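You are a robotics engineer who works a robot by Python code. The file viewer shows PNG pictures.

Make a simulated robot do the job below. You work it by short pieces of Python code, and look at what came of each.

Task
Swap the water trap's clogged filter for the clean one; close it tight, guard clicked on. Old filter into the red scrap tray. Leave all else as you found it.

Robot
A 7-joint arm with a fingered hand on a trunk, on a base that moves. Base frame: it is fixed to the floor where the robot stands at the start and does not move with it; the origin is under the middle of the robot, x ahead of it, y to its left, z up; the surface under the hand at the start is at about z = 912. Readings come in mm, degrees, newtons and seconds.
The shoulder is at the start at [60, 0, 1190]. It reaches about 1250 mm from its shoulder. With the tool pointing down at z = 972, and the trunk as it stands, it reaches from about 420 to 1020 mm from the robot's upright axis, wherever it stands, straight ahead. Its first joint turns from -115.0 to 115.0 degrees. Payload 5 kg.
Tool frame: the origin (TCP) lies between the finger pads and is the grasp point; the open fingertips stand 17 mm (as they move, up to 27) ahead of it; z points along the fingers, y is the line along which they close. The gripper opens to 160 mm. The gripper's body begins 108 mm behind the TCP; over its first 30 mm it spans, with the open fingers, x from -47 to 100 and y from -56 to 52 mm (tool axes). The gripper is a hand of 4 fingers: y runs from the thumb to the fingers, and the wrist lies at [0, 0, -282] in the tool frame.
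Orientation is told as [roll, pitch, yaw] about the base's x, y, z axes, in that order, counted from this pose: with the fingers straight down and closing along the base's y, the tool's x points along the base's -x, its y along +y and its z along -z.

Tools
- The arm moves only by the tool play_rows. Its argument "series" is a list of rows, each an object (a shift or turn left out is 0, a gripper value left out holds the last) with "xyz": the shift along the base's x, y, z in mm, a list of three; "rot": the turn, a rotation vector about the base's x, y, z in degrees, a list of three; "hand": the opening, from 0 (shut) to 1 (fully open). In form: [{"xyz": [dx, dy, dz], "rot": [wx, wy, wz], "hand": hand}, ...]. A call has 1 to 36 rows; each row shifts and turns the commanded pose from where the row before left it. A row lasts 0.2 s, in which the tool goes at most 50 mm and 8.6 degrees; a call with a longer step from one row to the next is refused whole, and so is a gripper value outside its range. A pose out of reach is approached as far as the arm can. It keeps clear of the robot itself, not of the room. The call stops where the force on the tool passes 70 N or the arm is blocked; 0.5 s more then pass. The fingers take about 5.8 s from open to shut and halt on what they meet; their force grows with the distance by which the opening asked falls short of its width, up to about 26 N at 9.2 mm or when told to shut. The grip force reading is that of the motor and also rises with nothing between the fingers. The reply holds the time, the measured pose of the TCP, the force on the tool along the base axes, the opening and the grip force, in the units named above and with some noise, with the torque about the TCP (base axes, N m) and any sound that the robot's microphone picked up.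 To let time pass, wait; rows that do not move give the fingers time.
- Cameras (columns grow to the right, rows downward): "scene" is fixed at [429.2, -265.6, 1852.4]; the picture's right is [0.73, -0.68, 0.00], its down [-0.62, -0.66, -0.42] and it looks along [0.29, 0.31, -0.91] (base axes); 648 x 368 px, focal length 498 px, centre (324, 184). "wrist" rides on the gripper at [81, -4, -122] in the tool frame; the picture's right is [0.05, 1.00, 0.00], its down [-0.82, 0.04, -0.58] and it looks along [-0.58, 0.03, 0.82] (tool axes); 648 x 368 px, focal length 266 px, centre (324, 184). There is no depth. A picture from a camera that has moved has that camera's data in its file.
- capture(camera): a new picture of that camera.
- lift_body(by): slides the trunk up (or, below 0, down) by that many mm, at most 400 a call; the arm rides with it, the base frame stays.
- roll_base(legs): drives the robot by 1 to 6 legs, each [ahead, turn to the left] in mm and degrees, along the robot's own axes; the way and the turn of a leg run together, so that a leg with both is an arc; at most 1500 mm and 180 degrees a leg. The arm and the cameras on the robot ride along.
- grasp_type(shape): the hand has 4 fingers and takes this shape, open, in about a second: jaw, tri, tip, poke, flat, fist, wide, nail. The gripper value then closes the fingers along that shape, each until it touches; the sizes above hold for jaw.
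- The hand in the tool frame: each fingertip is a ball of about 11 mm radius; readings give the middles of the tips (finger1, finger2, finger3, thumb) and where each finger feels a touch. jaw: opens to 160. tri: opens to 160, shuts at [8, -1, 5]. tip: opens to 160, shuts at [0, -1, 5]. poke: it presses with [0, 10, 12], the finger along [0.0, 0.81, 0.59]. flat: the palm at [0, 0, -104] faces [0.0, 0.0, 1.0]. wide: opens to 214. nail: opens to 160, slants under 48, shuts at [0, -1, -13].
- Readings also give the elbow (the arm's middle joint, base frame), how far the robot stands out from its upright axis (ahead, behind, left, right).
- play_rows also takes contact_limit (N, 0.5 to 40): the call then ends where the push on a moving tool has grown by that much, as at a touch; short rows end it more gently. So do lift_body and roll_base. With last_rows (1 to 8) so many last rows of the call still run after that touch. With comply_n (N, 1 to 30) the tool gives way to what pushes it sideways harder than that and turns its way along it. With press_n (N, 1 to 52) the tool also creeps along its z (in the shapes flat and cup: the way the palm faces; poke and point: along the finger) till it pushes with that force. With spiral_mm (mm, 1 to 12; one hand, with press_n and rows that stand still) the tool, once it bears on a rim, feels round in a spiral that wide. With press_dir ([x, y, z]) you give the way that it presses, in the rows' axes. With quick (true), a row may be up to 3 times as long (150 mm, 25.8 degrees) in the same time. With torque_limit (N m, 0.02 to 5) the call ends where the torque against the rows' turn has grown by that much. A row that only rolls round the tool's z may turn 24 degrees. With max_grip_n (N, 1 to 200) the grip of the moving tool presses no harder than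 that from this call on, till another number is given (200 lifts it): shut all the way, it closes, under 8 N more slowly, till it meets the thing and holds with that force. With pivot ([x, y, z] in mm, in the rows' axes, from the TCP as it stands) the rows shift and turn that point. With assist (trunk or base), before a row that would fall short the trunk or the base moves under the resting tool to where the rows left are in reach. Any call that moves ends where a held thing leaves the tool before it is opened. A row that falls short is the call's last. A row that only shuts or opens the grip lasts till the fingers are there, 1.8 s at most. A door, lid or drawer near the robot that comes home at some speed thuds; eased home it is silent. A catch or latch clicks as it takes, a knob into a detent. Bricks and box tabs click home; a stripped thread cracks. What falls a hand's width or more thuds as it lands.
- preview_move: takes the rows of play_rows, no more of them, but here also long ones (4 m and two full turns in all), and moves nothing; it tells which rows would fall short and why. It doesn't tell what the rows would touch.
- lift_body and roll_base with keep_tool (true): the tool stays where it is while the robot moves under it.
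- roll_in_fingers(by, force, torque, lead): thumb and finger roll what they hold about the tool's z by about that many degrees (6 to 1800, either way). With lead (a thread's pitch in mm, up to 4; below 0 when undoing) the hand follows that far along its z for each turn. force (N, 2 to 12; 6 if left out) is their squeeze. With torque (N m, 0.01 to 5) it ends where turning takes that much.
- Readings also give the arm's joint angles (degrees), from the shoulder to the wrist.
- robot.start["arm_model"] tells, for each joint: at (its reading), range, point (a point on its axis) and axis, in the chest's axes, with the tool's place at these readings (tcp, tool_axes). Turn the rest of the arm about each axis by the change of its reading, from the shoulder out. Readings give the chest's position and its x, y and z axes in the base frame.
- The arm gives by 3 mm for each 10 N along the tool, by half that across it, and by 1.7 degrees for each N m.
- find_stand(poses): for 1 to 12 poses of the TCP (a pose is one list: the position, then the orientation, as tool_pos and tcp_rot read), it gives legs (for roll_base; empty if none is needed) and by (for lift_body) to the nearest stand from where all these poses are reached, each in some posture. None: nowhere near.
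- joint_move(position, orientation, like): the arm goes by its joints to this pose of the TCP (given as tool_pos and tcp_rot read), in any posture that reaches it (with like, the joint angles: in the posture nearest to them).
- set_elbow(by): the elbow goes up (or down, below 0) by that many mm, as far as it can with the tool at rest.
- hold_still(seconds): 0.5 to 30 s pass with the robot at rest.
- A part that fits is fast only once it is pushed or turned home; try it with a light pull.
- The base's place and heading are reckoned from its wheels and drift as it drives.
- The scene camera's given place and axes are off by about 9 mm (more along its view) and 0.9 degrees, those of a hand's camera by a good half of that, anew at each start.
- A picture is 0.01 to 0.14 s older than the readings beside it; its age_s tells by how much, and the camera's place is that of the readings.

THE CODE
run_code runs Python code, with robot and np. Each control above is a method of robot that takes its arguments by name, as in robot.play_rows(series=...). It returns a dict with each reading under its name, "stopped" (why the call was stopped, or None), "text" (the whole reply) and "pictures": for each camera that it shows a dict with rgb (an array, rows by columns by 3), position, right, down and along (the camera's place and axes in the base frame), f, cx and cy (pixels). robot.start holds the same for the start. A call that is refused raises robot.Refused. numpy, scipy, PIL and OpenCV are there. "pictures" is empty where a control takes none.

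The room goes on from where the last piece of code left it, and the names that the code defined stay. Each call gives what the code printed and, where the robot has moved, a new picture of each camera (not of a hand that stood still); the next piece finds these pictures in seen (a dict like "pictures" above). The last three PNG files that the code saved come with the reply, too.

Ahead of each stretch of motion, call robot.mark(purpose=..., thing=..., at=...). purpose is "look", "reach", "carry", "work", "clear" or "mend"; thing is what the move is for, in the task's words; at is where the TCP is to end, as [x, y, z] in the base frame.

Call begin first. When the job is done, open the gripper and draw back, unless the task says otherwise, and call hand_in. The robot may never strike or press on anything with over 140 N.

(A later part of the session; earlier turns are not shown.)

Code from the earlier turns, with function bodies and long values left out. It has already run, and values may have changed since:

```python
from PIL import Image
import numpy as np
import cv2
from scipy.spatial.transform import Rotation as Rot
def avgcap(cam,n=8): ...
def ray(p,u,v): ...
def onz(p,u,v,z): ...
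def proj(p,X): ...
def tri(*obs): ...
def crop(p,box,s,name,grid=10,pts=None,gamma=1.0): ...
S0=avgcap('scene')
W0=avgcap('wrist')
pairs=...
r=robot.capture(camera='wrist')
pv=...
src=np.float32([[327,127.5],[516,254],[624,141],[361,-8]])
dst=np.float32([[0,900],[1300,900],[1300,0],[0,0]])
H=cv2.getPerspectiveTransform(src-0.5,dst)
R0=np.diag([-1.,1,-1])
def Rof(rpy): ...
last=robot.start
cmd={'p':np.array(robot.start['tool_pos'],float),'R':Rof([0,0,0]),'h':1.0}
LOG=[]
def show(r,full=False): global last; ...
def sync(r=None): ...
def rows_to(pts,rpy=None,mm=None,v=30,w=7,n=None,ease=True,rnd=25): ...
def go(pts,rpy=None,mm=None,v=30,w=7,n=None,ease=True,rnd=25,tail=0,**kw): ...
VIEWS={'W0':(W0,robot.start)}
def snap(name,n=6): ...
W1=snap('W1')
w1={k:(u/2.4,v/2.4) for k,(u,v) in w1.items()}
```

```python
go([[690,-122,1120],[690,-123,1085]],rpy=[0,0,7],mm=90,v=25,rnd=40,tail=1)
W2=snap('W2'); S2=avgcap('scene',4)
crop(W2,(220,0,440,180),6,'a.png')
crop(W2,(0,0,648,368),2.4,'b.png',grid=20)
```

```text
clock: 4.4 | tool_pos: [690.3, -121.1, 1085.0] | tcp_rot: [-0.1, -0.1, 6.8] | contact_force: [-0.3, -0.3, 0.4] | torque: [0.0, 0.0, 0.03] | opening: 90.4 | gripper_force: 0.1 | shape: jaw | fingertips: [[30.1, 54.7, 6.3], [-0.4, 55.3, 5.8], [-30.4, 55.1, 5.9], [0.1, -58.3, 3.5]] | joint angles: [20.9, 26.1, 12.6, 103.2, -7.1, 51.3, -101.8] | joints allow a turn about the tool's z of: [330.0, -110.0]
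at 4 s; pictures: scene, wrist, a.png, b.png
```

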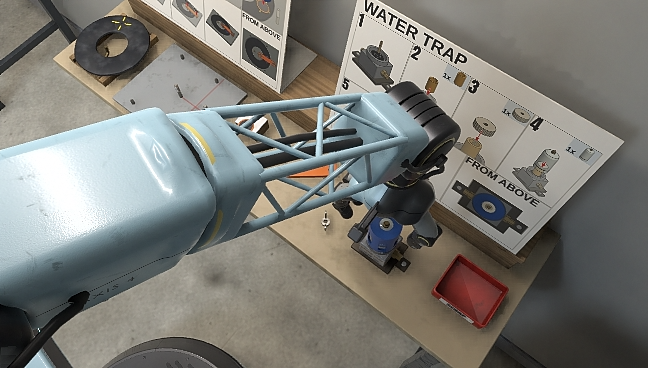

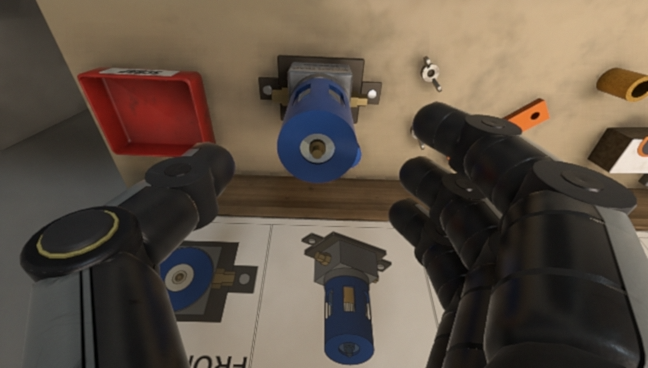

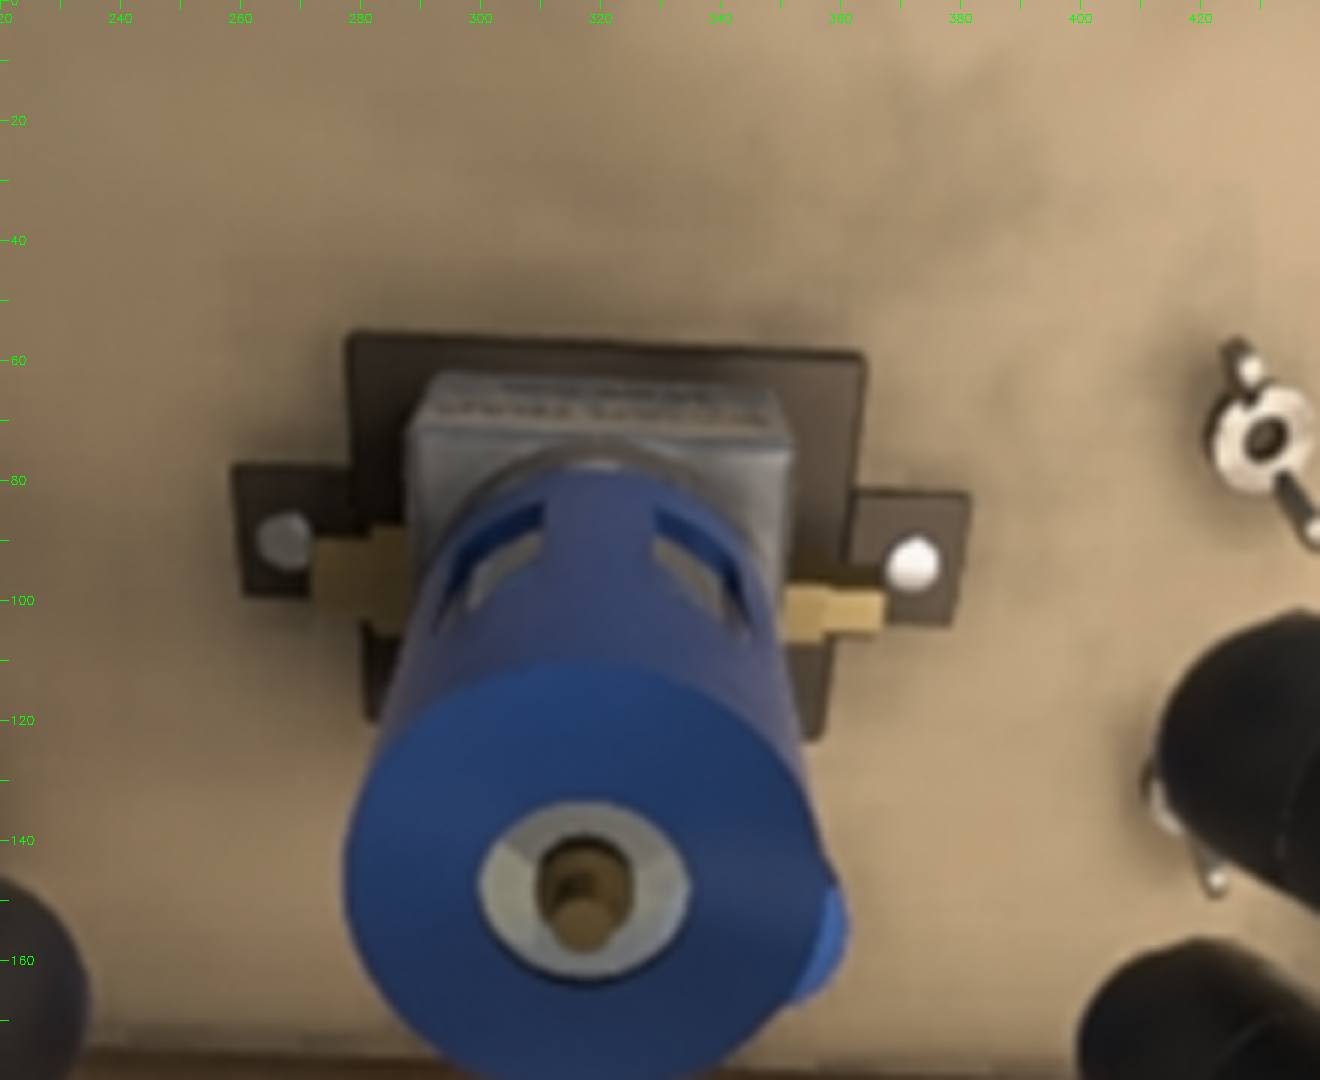

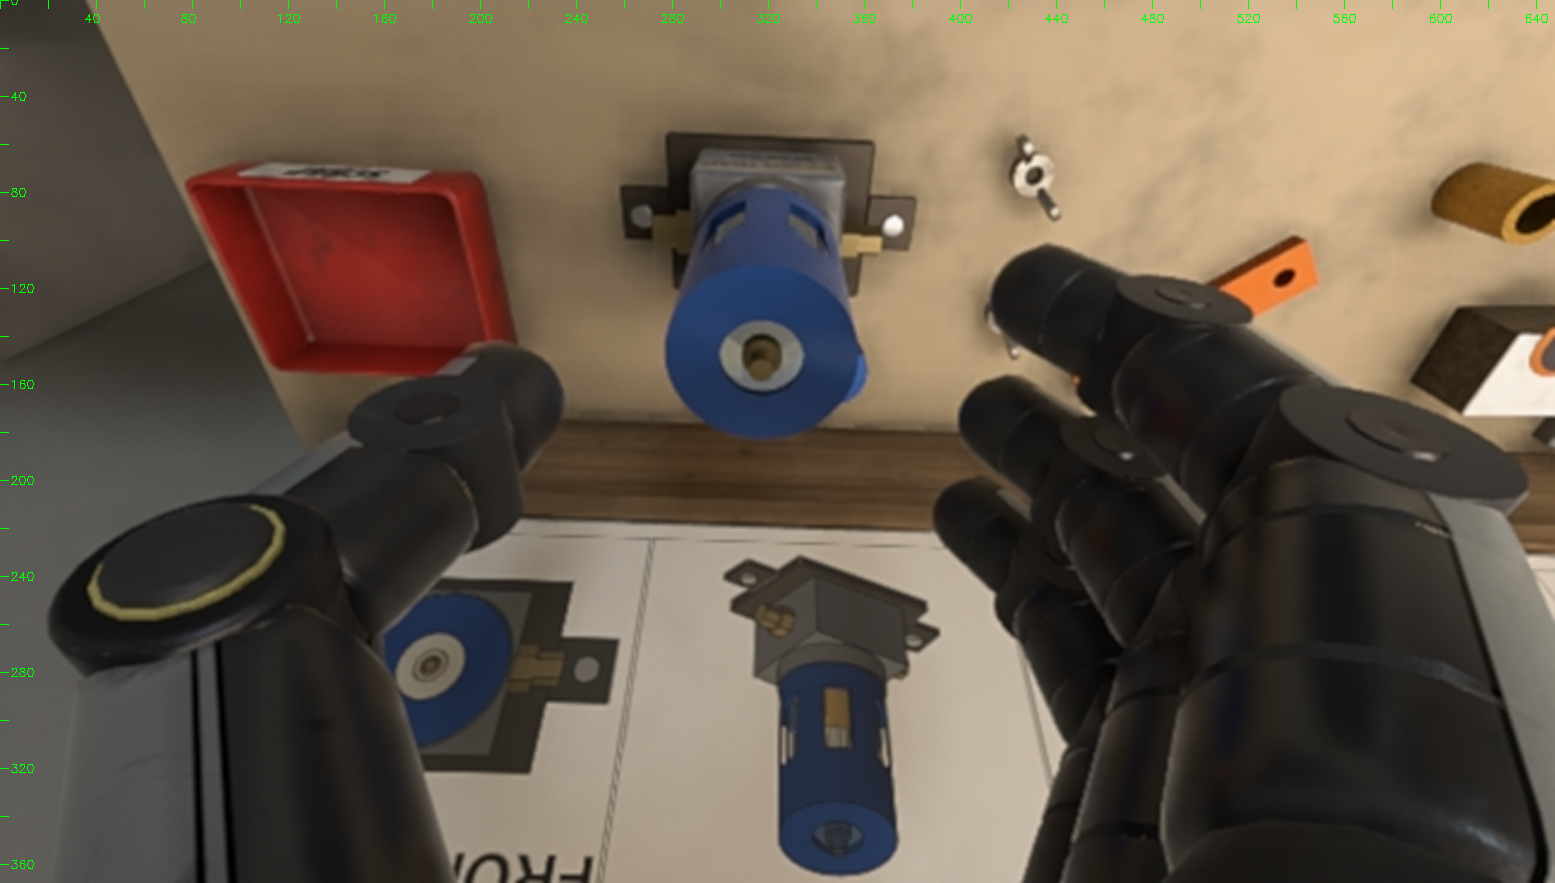

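```python
from scipy.optimize import least_squares
from scipy.ndimage import map_coordinates, gaussian_filter
def camR(p): return np.stack([p['right'],p['down'],p['along']],1)
for n,(p,r) in VIEWS.items():
    Rt=Rof(r['tcp_rot']); print(n,(Rt.T@(p['position']-np.array(r['tool_pos']))).round(2),(Rt.T@camR(p)).T.round(4).tolist())
for i in range(4):
    p=robot.capture(camera='wrist')['pictures']['wrist']; print(p['position'],p['along'],p['right'])
def sphere_outline(p,C,rad,n=60):
    o=p['position'];d=C-o;D=np.linalg.norm(d);d/=D
    a=np.cross(d,p['down']);a/=np.linalg.norm(a);b=np.cross(d,a)
    t=np.linspace(0,2*np.pi,n,endpoint=False);s=rad/D
    return proj(p,o+100*(np.sqrt(1-s*s)*d+s*(np.outer(np.cos(t),a)+np.outer(np.sin(t),b))))
Rt=Rof(last['tcp_rot']);pts=[]
for f in last['fingertips']:
    pts+=list(sphere_outline(W2,np.array(last['tool_pos'])+Rt@np.array(f),11))
crop(W2,(170,80,490,260),5,'a.png',pts=pts,gamma=0.6)
```

```text
W0 [  81.79   -2.1  -121.54] [[0.0512, 0.9987, 0.0015], [-0.8159, 0.0427, -0.5766], [-0.5759, 0.0283, 0.8171]]
W1 [  80.98   -2.95 -120.84] [[0.0523, 0.9987, -0.0], [-0.815, 0.0426, -0.5779], [-0.577, 0.0301, 0.8163]]
W2 [  81.41   -5.69 -121.13] [[0.052, 0.9987, -0.0007], [-0.815, 0.042, -0.5778], [-0.577, 0.0306, 0.8162]]
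[ 609.9 -136.2 1206. ] [ 0.5709  0.0975 -0.8152] [-0.1699  0.9855 -0.0011]
[ 609.9 -136.2 1206. ] [ 0.5709  0.0975 -0.8152] [-0.1699  0.9855 -0.0011]
[ 609.9 -136.2 1206. ] [ 0.5709  0.0975 -0.8152] [-0.1699  0.9855 -0.0011]
[ 609.9 -136.2 1206. ] [ 0.5709  0.0975 -0.8152] [-0.1699  0.9855 -0.0011]
at 4 s; pictures: a.png
```

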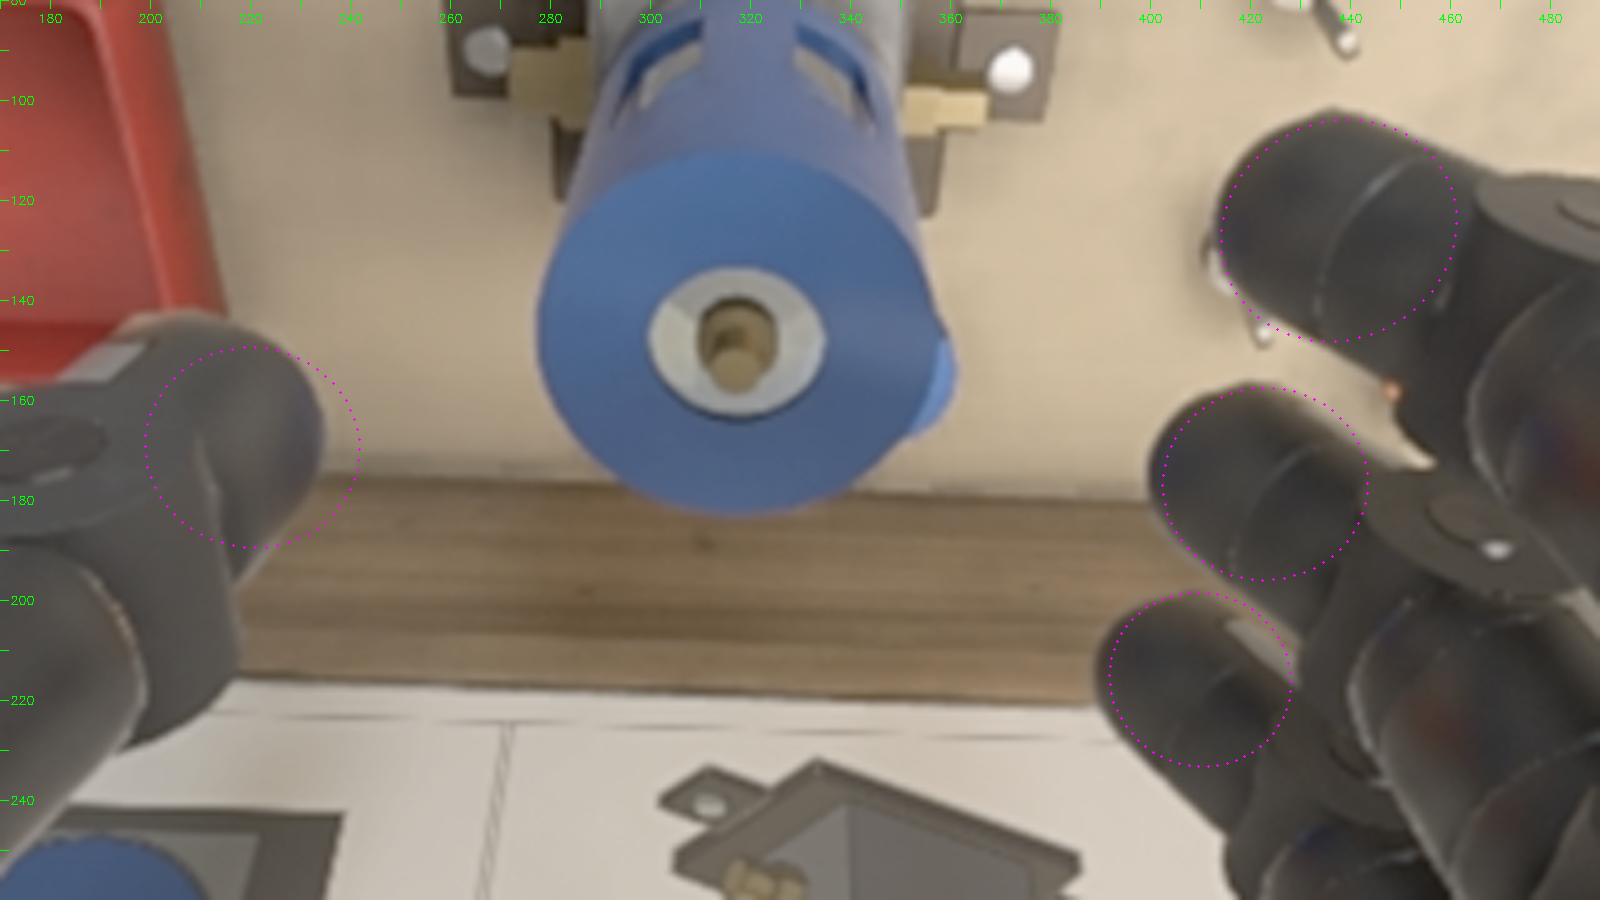

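```python
for i in range(2):
    r=robot.hold_still(seconds=0.5); show(r,i==0)
    p=robot.capture(camera='wrist')['pictures']['wrist']; print(p['position'],p['along'],p['right'])
    Rt=Rof(r['tcp_rot']); print((Rt.T@(p['position']-np.array(r['tool_pos']))).round(2))
print(seen['wrist']['position'])
```

```text
clock: 4.9
tool_pos: [690.6, -121.2, 1084.8]
tcp_rot: [-0.1, -0.1, 6.8]
contact_force: [-0.4, 0.4, 0.2]
mean force: [-0.04, 0.21, -0.02]
torque: [0.01, 0.01, 0.02]
opening: 90.4
gripper_force: 0.0
shape: jaw
fingertips: [[30.1, 54.7, 6.3], [-0.4, 55.3, 5.8], [-30.4, 55.1, 5.9], [0.1, -58.3, 3.5]]
joint angles: [20.8, 26.1, 12.6, 103.2, -7.1, 51.3, -101.8]
elbow: [305.6, -81.0, 1619.6]
trunk travel left (down, up): [-545.0, 445.0]
robot x, y, heading: [-0.8, -1.9, 0.2]
stands out: [746.0, 310.0, 350.0, 350.0]
chest position: [0.6, 0.1, 1190.8]
chest axes: [[1.0, 0.0, -0.0002], [0.0, 1.0, 0.0], [0.0002, 0.0, 1.0]]
[ 610.2 -136.2 1205.7] [ 0.571   0.0972 -0.8152] [-0.1695  0.9856 -0.0012]
[  81.4    -5.59 -121.03]
clock: 5.4 | tool_pos: [690.6, -121.1, 1084.8] | tcp_rot: [-0.1, -0.1, 6.8] | contact_force: [0.1, -0.1, -0.1] | mean force: [0.1, 0.18, -0.06] | torque: [0.02, 0.02, -0.01] | opening: 90.4 | gripper_force: 0.1 | shape: jaw | fingertips: [[30.1, 54.7, 6.3], [-0.4, 55.3, 5.8], [-30.4, 55.1, 5.9], [0.1, -58.3, 3.5]] | joint angles: [20.8, 26.1, 12.6, 103.2, -7.1, 51.3, -101.8]
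[ 610.2 -136.2 1205.8] [ 0.5711  0.0972 -0.8151] [-0.1694  0.9856 -0.0012]
[  81.41   -5.69 -121.13]
[ 609.9 -136.2 1206. ]
at 5 s; pictures: scene, wrist
```

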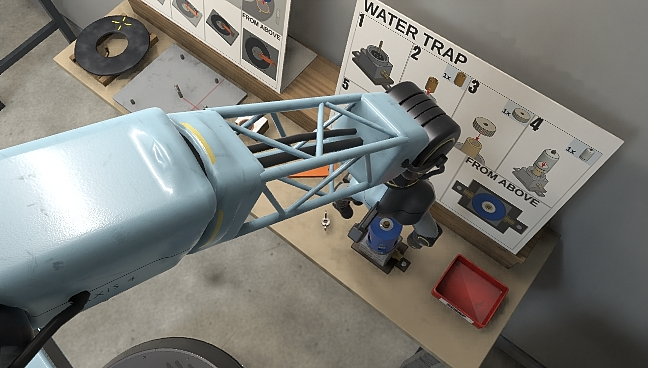

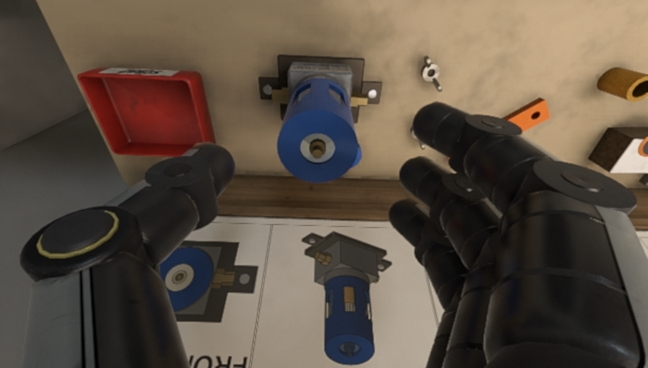

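```python
W2=snap('W2')
w2={'boltL':(220+912/6,563/6),'boltR':(220+285/6,540/6),'plateFL':(220+865/6,355/6),'plateFR':(220+347/6,333/6),'tabFL':(220+970/6,493/6),'tabBL':(220+952/6,626/6),'tabFR':(220+232/6,465/6),'tabBR':(220+243/6,597/6),
'wn2':(220+1265/6,439/6),'hole1':(1284.5/2.4,276.5/2.4),'bodyFL':(220+793/6,447/6),'nip':(220+583/6,925/6),'gtop':(220+584.5/6,896/6),'filtop':(1537/2.4,213/2.4),'blkFR':(1515/2.4,335/2.4),'blkBR':(1462/2.4,414/2.4)}
w1.update({'nip':(80+390/8,634/8),'gtop':(80+421/8,622/8),'bodyFL':(80+910/8,241/8),'plateFL':(80+1107/8,172/8)}); w1.pop('blkFR',None)
s0={k:v[0] for k,v in pairs.items()}; w0={k:v[1] for k,v in pairs.items()}
s0.update({'boltR':(335+755/11,185+868/11),'gtop':(335+567/11,185+430/11),'tabFR':(335+760/11,185+960/11),'tabBR':(335+836/11,185+858/11)}); w0['plateFL']=(329/4,56/4)
OBS={'S0':s0,'W0':w0,'W1':w1,'W2':w2}
MR=np.array([[0.052,0.9987,-0.0003],[-0.815,0.0423,-0.5778],[-0.577,0.030,0.8162]]).T; MR=Rot.from_matrix(MR).as_matrix(); MP=np.array([81.3,-4,-121.5])
def mk(p,pos,R):
    q=dict(p);q['position']=pos;q['right'],q['down'],q['along']=R.T;return q
def run_ba(hyp):
    keys=sorted({k for o in OBS.values() for k in o if sum(k in oo for oo in OBS.values())>1})
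    cams0={'S0':S0,**{n:VIEWS[n][0] for n in OBS if n!='S0'}}
    X0=np.array([tri(*[(cams0[n],*o[k]) for n,o in OBS.items() if k in o])[0] for k in keys])
    def cams(x):
        c={'S0':mk(S0,S0['position']+x[:3],camR(S0)@Rot.from_rotvec(x[3:6],degrees=True).as_matrix())}
        for n in OBS:
            if n=='S0':continue
            p,r=VIEWS[n]
            if hyp==0: R=Rot.from_matrix(camR(p)).as_matrix();pos=p['position'];Rt=R@MR.T
            else: Rt=Rof(r['tcp_rot']);R=Rt@MR;pos=np.array(r['tool_pos'])+Rt@MP
            c[n]=mk(p,pos+Rt@x[6:9],R@Rot.from_rotvec(x[9:12],degrees=True).as_matrix())
        return c
    def res(x):
        c=cams(x);X=x[13:].reshape(-1,3);out=[x[:3]/7,x[3:6]/0.6,x[6:9]/3,x[9:12]/0.35,[x[12]/0.03]]
        for n,o in OBS.items():
            for i,k in enumerate(keys):
                if k in o:
                    uv=proj(c[n],X[i])
                    if n!='S0':
                        d=(uv-[324,184]);uv=d*(1+x[12]*(d@d)/266**2)+[324,184]
                    out.append((uv-o[k])/0.4)
        return np.concatenate(out)
    s=least_squares(res,np.r_[np.zeros(13),X0.ravel()],loss='soft_l1')
    print(hyp,'cost',s.cost,s.x[:13].round(3))
    print({k:v.round(1).tolist() for k,v in zip(keys,s.x[13:].reshape(-1,3))})
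    return cams(s.x),s
c0,s_0=run_ba(0);c1,s_1=run_ba(1)
print(tri((W1,*w1['gtop']),(W2,*w2['gtop'])),tri((W1,*w1['nip']),(W2,*w2['nip'])))
```

```text
0 cost 21.870513067859484 [ 0.957 -1.845  0.158 -0.778 -0.783  0.505  0.864  1.115  0.031 -0.005
  0.68  -0.655  0.   ]
{'blkBL': [706.1, 287.9, 938.0], 'blkBR': [716.8, 234.9, 937.2], 'blkFR': [674.4, 226.6, 935.4], 'bluedisc': [764.2, -77.1, 915.3], 'bodyFL': [663.2, -98.4, 948.5], 'boltL': [687.0, -65.8, 907.9], 'boltR': [702.7, -179.1, 912.8], 'filtop': [625.5, 185.5, 938.4], 'gtop': [696.7, -123.0, 1039.6], 'hole1': [674.9, 123.8, 912.5], 'hole2': [739.8, 64.0, 912.5], 'nip': [696.9, -123.0, 1045.8], 'patch': [671.1, 252.7, 940.6], 'plateFL': [655.1, -83.9, 908.1], 'plateFR': [667.9, -171.4, 906.9], 'tabBL': [697.2, -54.5, 905.3], 'tabBR': [716.5, -187.0, 906.9], 'tabFL': [674.5, -57.9, 903.2], 'tabFR': [693.4, -190.3, 906.1], 'wn1': [718.5, 2.1, 912.0], 'wn2': [654.1, -11.8, 910.6]}
1 cost 16.99557654947727 [-1.361e+00  4.656e+00 -6.686e+00 -7.340e-01 -1.160e-01  5.870e-01
 -5.160e-01 -4.790e-01 -9.750e-01 -3.750e-01  5.300e-02 -6.100e-01
 -3.000e-03]
{'blkBL': [711.6, 281.3, 939.1], 'blkBR': [721.1, 228.3, 940.6], 'blkFR': [679.0, 220.2, 938.7], 'bluedisc': [765.4, -81.7, 923.8], 'bodyFL': [665.0, -101.5, 957.2], 'boltL': [689.2, -69.9, 916.3], 'boltR': [705.0, -181.2, 918.7], 'filtop': [630.1, 179.5, 941.8], 'gtop': [696.5, -125.1, 1047.7], 'hole1': [679.0, 117.7, 917.1], 'hole2': [743.0, 57.9, 918.3], 'nip': [696.5, -125.0, 1054.0], 'patch': [676.0, 246.3, 942.8], 'plateFL': [657.6, -87.5, 916.8], 'plateFR': [669.2, -173.1, 917.9], 'tabBL': [699.4, -58.9, 913.4], 'tabBR': [718.5, -189.1, 913.1], 'tabFL': [677.0, -62.0, 911.3], 'tabFR': [695.7, -192.2, 912.1], 'wn1': [721.1, -3.3, 918.8], 'wn2': [657.3, -16.7, 917.6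]}
(array([ 695.69228662, -125.85099271, 1041.59517967]), [1.2, 1.2]) (array([ 695.70261455, -125.76140301, 1047.86807861]), [1.5, 1.5])
at 5 s; pictures: none, as the robot has not moved
```

```python
sync()
go([696,-124.5,1028],rpy=[0,0,7],mm=72,v=14,tail=1)
W3=snap('W3')
crop(W3,(170,60,490,300),4.5,'a.png')
def grip(mm,n=2,**kw):
    r=robot.play_rows(series=[{'hand':mm/160}]+[{'xyz':[0,0,0]}]*n,**kw); cmd['h']=mm/160; show(r); return r
grip(0,3)
W4=snap('W4')
crop(W4,(170,60,490,300),4.5,'b.png')
```

```text
clock: 6.8 | tool_pos: [694.7, -126.0, 1028.3] | tcp_rot: [0.1, 0.1, 7.3] | contact_force: [-0.1, 0.3, -0.1] | torque: [-0.03, -0.02, -0.01] | opening: 71.8 | gripper_force: 0.0 | shape: jaw | fingertips: [[30.4, 46.2, 6.2], [-0.1, 46.4, 6.2], [-30.2, 45.6, 5.9], [0.7, -48.8, 4.3]] | joint angles: [20.5, 30.5, 12.1, 104.2, -8.5, 46.3, -101.5] | joints allow a turn about the tool's z of: [330.0, -110.0]
clock: 10.3 | tool_pos: [695.0, -126.0, 1028.3] | tcp_rot: [0.1, 0.0, 7.3] | contact_force: [-0.5, 0.3, 1.0] | mean force: [-0.34, 0.23, 0.23] | torque: [0.0, 0.0, 0.04] | opening: 36.6 | gripper_force: 18.3 | shape: jaw | fingertips: [[30.0, 9.2, 4.2], [-0.1, 39.3, 5.6], [-29.7, 26.8, 5.9], [-0.4, -33.5, 4.4]] | touch: [[22.3, 7.8, 4.9], [-2.2, 30.8, 6.3], [-25.4, 20.5, 5.6], [-1.7, -23.5, 3.6]] | joint angles: [20.6, 30.5, 12.1, 104.2, -8.4, 46.3, -101.5] | joints allow a turn about the tool's z of: [330.0, -110.0] | heard: pop
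at 10 s; pictures: scene, wrist, a.png, b.png
```

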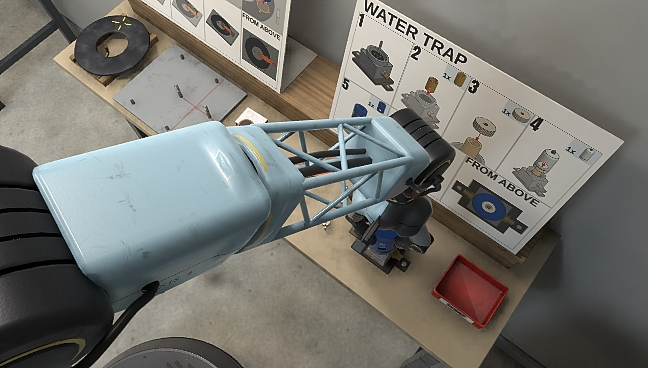

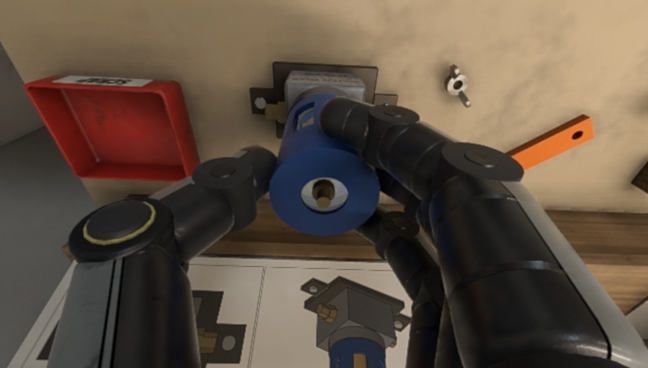

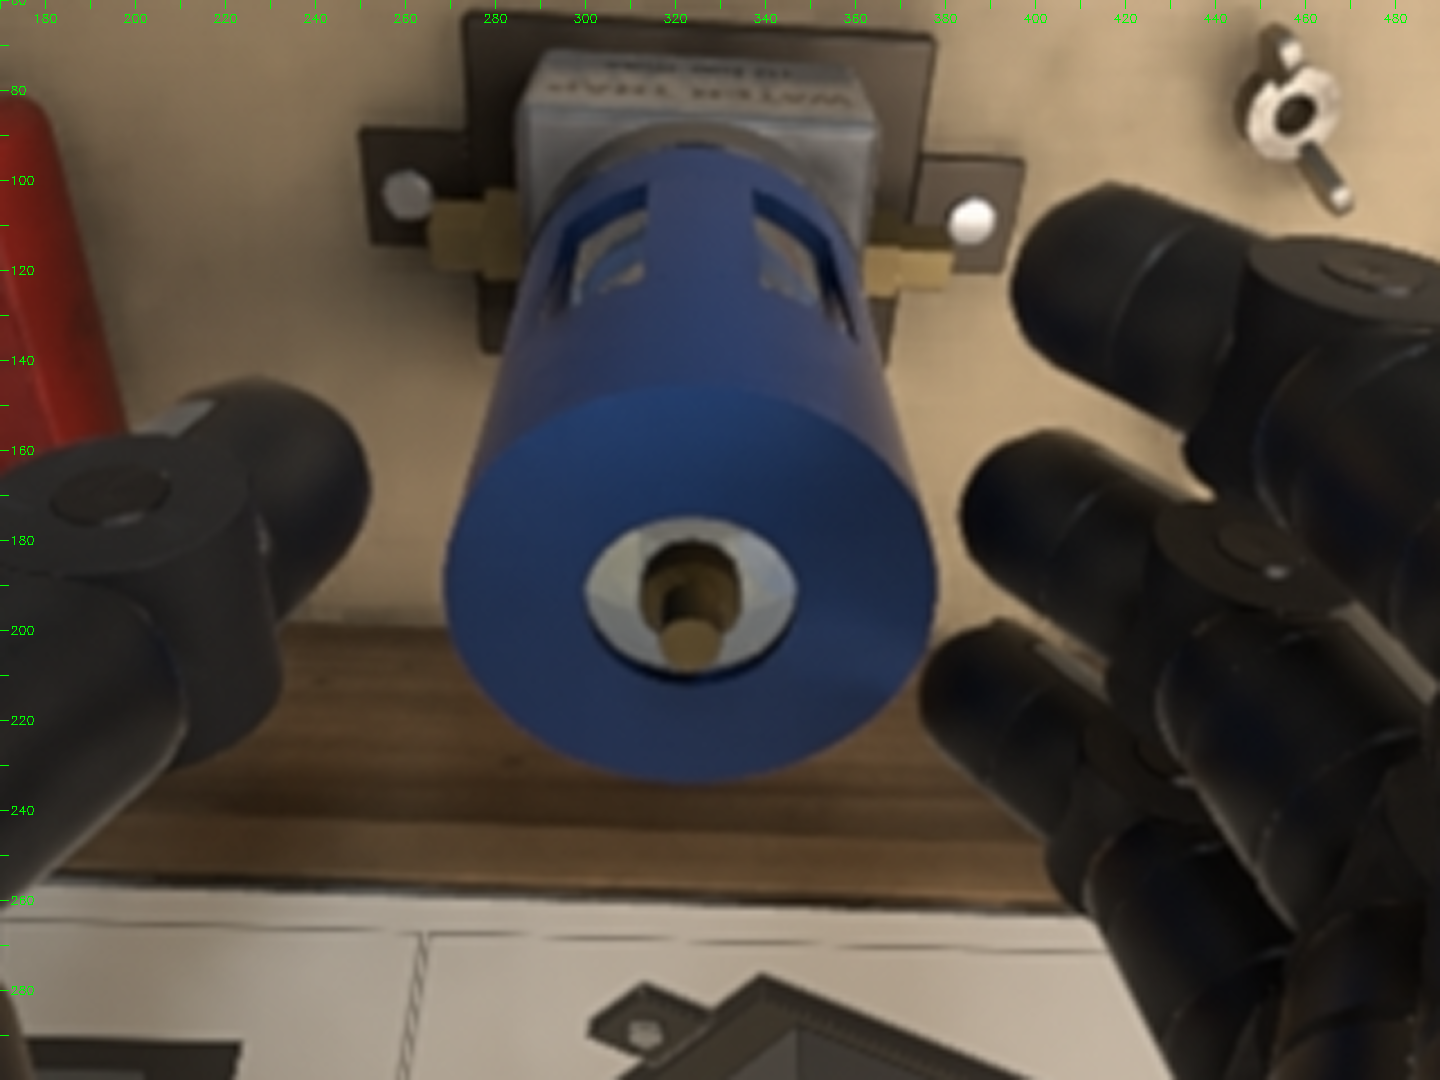

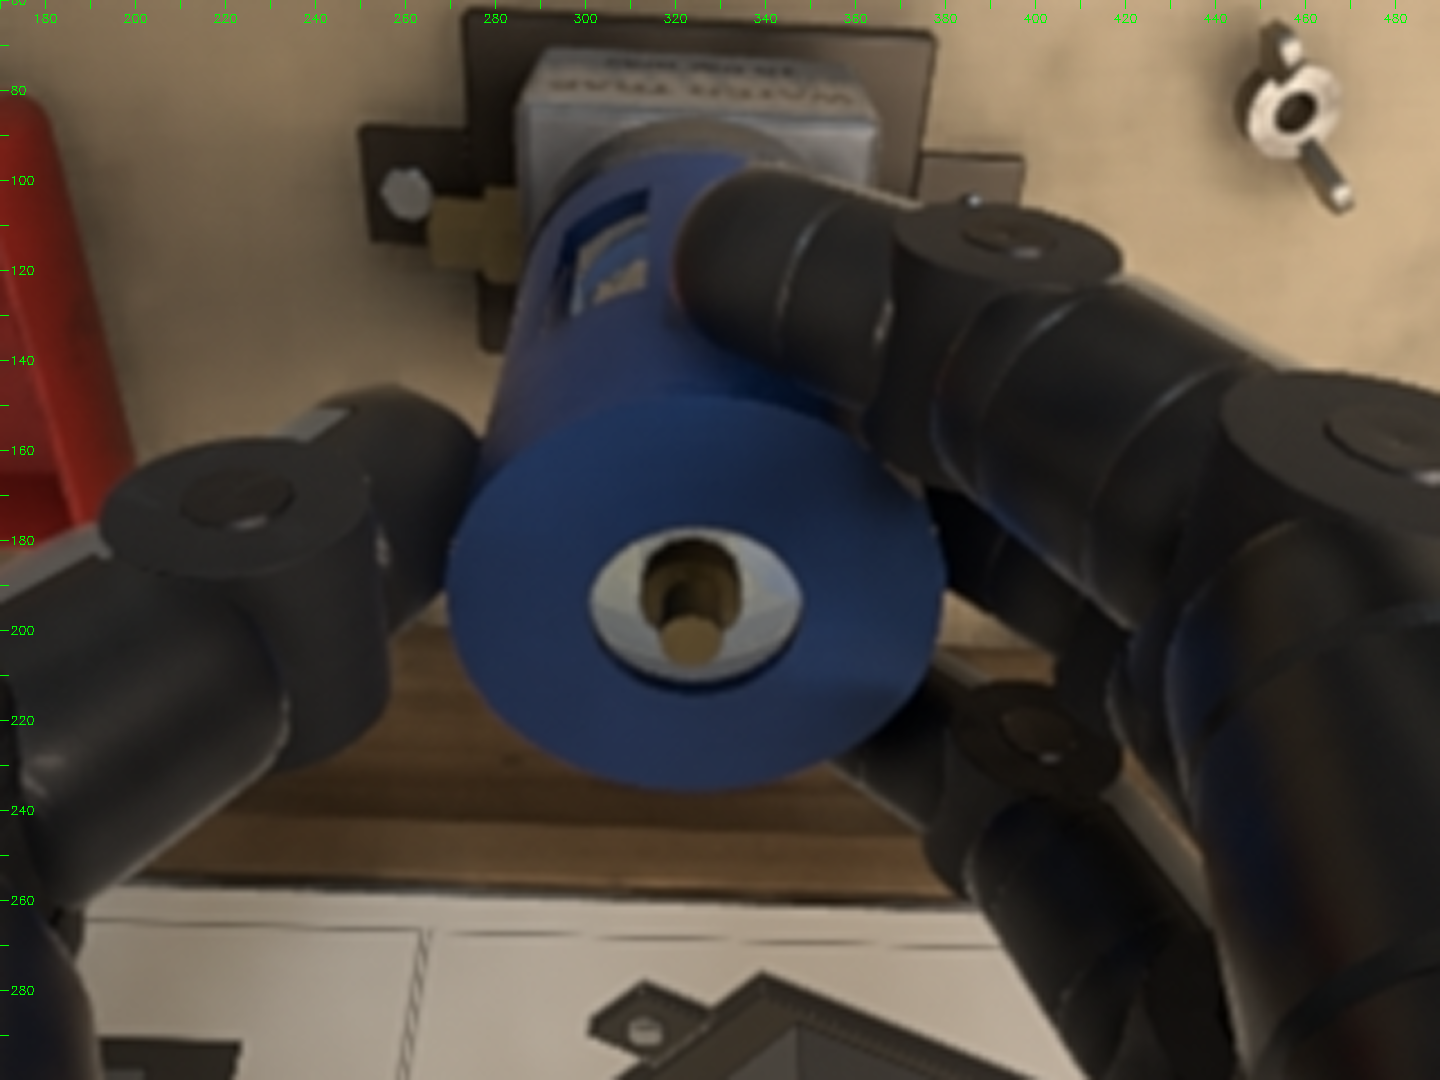

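```python
def camtcp(p):
    R=Rot.from_matrix(camR(p)).as_matrix()@MR.T
    return (p['position']-R@MP).round(1), Rot.from_matrix(R@R0.T).as_euler('xyz',degrees=True).round(2)
for n,(p,r) in VIEWS.items(): print(n,camtcp(p),r['tool_pos'],r['tcp_rot'])
SC=c1['S0']
for uv in [(220,188),(286,239),(440,362)]: print('edge',onz(SC,*uv,912).round(0))
for uv in [(300+955/6,170+503/6),(300+1255/6,170+715/6),(300+1095/6,170+945/6),(300+790/6,170+730/6)]: print('tray',onz(SC,*uv,942).round(0))
cmd['p']=np.array([695.4,-126.4,1028.2]);cmd['R']=Rof([0.1,0.1,7.2])
robot.mark(purpose='work',thing='guard',at=[695,-126,1130])
go(cmd['p']+[0,0,12],v=3,ease=False,contact_limit=25,tail=2)
W5=snap('W5');crop(W5,(170,40,490,280),4.5,'a.png')
```

```text
W0 (array([ 695.4,  243.1, 1214.8]), array([-0.1 , -0.02, -0.04])) [696.1, 241.5, 1214.9] [0.0, -0.1, 0.0]
W1 (array([ 692.6,   51.5, 1175.4]), array([-0.11, -0.1 ,  4.02])) [692.4, 50.4, 1176.1] [-0.1, -0.1, 4.0]
W2 (array([ 690.7, -122.8, 1084.5]), array([-0.07, -0.11,  6.78])) [690.6, -121.1, 1084.8] [-0.1, -0.1, 6.8]
W3 (array([ 695.1, -125.9, 1029.9]), array([0.07, 0.09, 7.21])) [694.7, -126.0, 1028.3] [0.1, 0.1, 7.3]
W4 (array([ 695.5, -125.9, 1029.9]), array([0.08, 0.06, 7.21])) [695.0, -126.0, 1028.3] [0.1, 0.0, 7.3]
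edge [552. 187. 912.]
edge [577.  12. 912.]
edge [ 623. -345.  912.]
tray [ 787. -242.  942.]
tray [ 802. -347.  942.]
tray [ 714. -356.  942.]
tray [ 697. -253.  942.]
clock: 11.7 | tool_pos: [695.6, -125.7, 1038.7] | tcp_rot: [0.1, 0.1, 7.3] | contact_force: [0.3, 0.3, 0.4] | mean force: [-0.19, -0.16, -0.14] | torque: [0.01, 0.01, 0.03] | opening: 36.5 | gripper_force: 18.9 | shape: jaw | fingertips: [[29.2, 9.1, 6.1], [-0.1, 39.3, 5.6], [-29.7, 26.8, 5.9], [-0.4, -33.5, 4.4]] | touch: [[22.6, 6.3, 6.1], [-2.1, 31.0, 6.0], [-25.0, 21.4, 5.8], [-2.1, -24.0, 3.9]] | joint angles: [20.7, 29.7, 12.3, 103.8, -8.2, 47.4, -101.6] | joints allow a turn about the tool's z of: [330.0, -110.0]
at 12 s; pictures: scene, wrist, a.png
```

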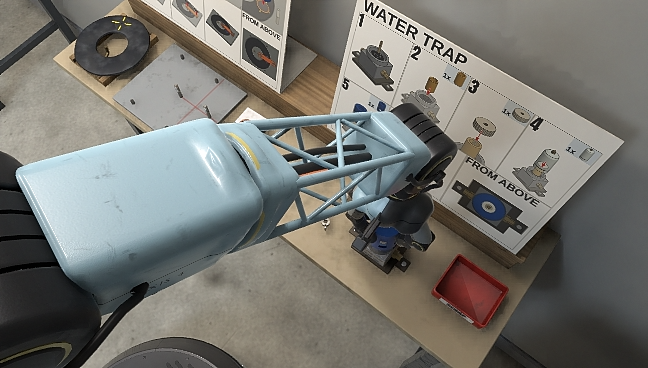

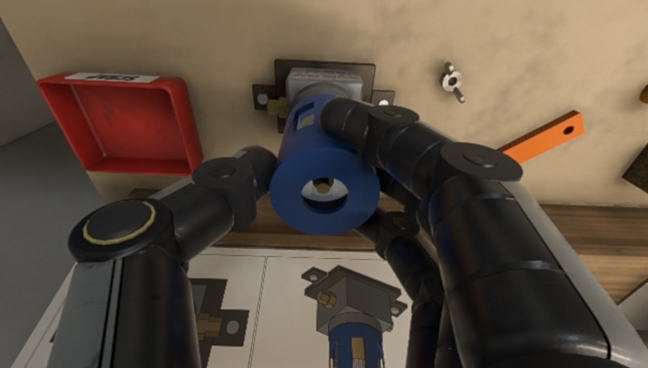

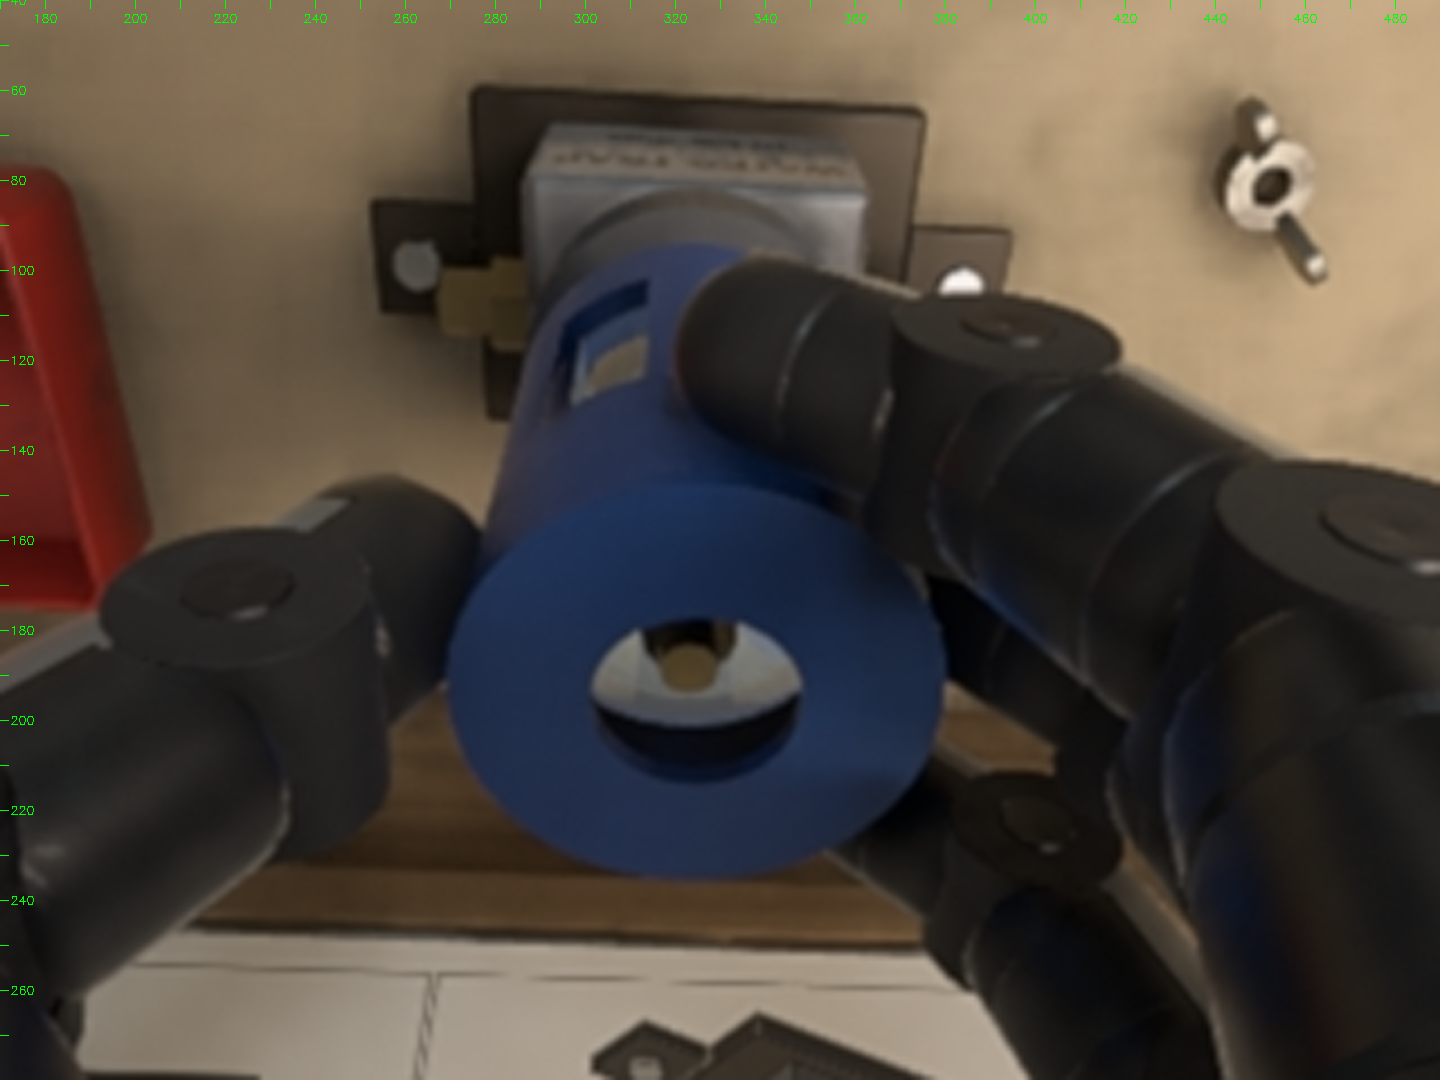

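```python
go([695.4,-126.4,1133],v=16)
robot.mark(purpose='carry',thing='guard',at=[618,58,972])
W6=snap('W6',3)
go([[618,58,1125],[618,58,990]],rpy=[0,0,7.2],v=26,rnd=80)
W7=snap('W7',3);S7=avgcap('scene',6)
crop(W6,(170,0,490,240),4,'a.png');crop(S7,(335,185,425,285),10,'b.png');crop(W7,(0,60,220,300),5,'c.png')
```

```text
clock: 13.4 | tool_pos: [696.2, -125.2, 1131.1] | tcp_rot: [0.1, 0.0, 7.3] | contact_force: [0.2, 0.3, 0.0] | torque: [0.02, 0.03, 0.03] | opening: 36.5 | gripper_force: 18.0 | shape: jaw | fingertips: [[29.2, 9.1, 6.1], [-0.1, 39.3, 5.6], [-29.7, 26.8, 5.9], [-0.4, -33.5, 4.4]] | touch: [[21.7, 6.5, 6.4], [-2.5, 31.3, 5.6], [-25.1, 21.0, 5.8], [-2.5, -23.8, 4.0]] | joint angles: [21.7, 24.0, 13.6, 99.7, -6.5, 57.1, -103.0] | joints allow a turn about the tool's z of: [330.0, -110.0]
clock: 16.2 | tool_pos: [617.7, 59.6, 988.5] | tcp_rot: [0.1, 0.1, 7.3] | contact_force: [-0.2, -0.4, 0.4] | torque: [-0.03, 0.01, 0.03] | opening: 36.5 | gripper_force: 17.6 | shape: jaw | fingertips: [[29.2, 9.1, 6.1], [-0.1, 39.3, 5.6], [-29.7, 26.8, 5.9], [-0.4, -33.5, 4.4]] | touch: [[22.3, 7.1, 5.6], [-1.2, 31.5, 5.6], [-24.6, 20.9, 5.5], [-2.4, -24.8, 3.9]] | joint angles: [6.9, 26.7, 15.4, 118.4, -11.6, 36.4, -80.9] | joints allow a turn about the tool's z of: [320.0, -140.0]
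at 16 s; pictures: scene, wrist, a.png, b.png, c.png
```

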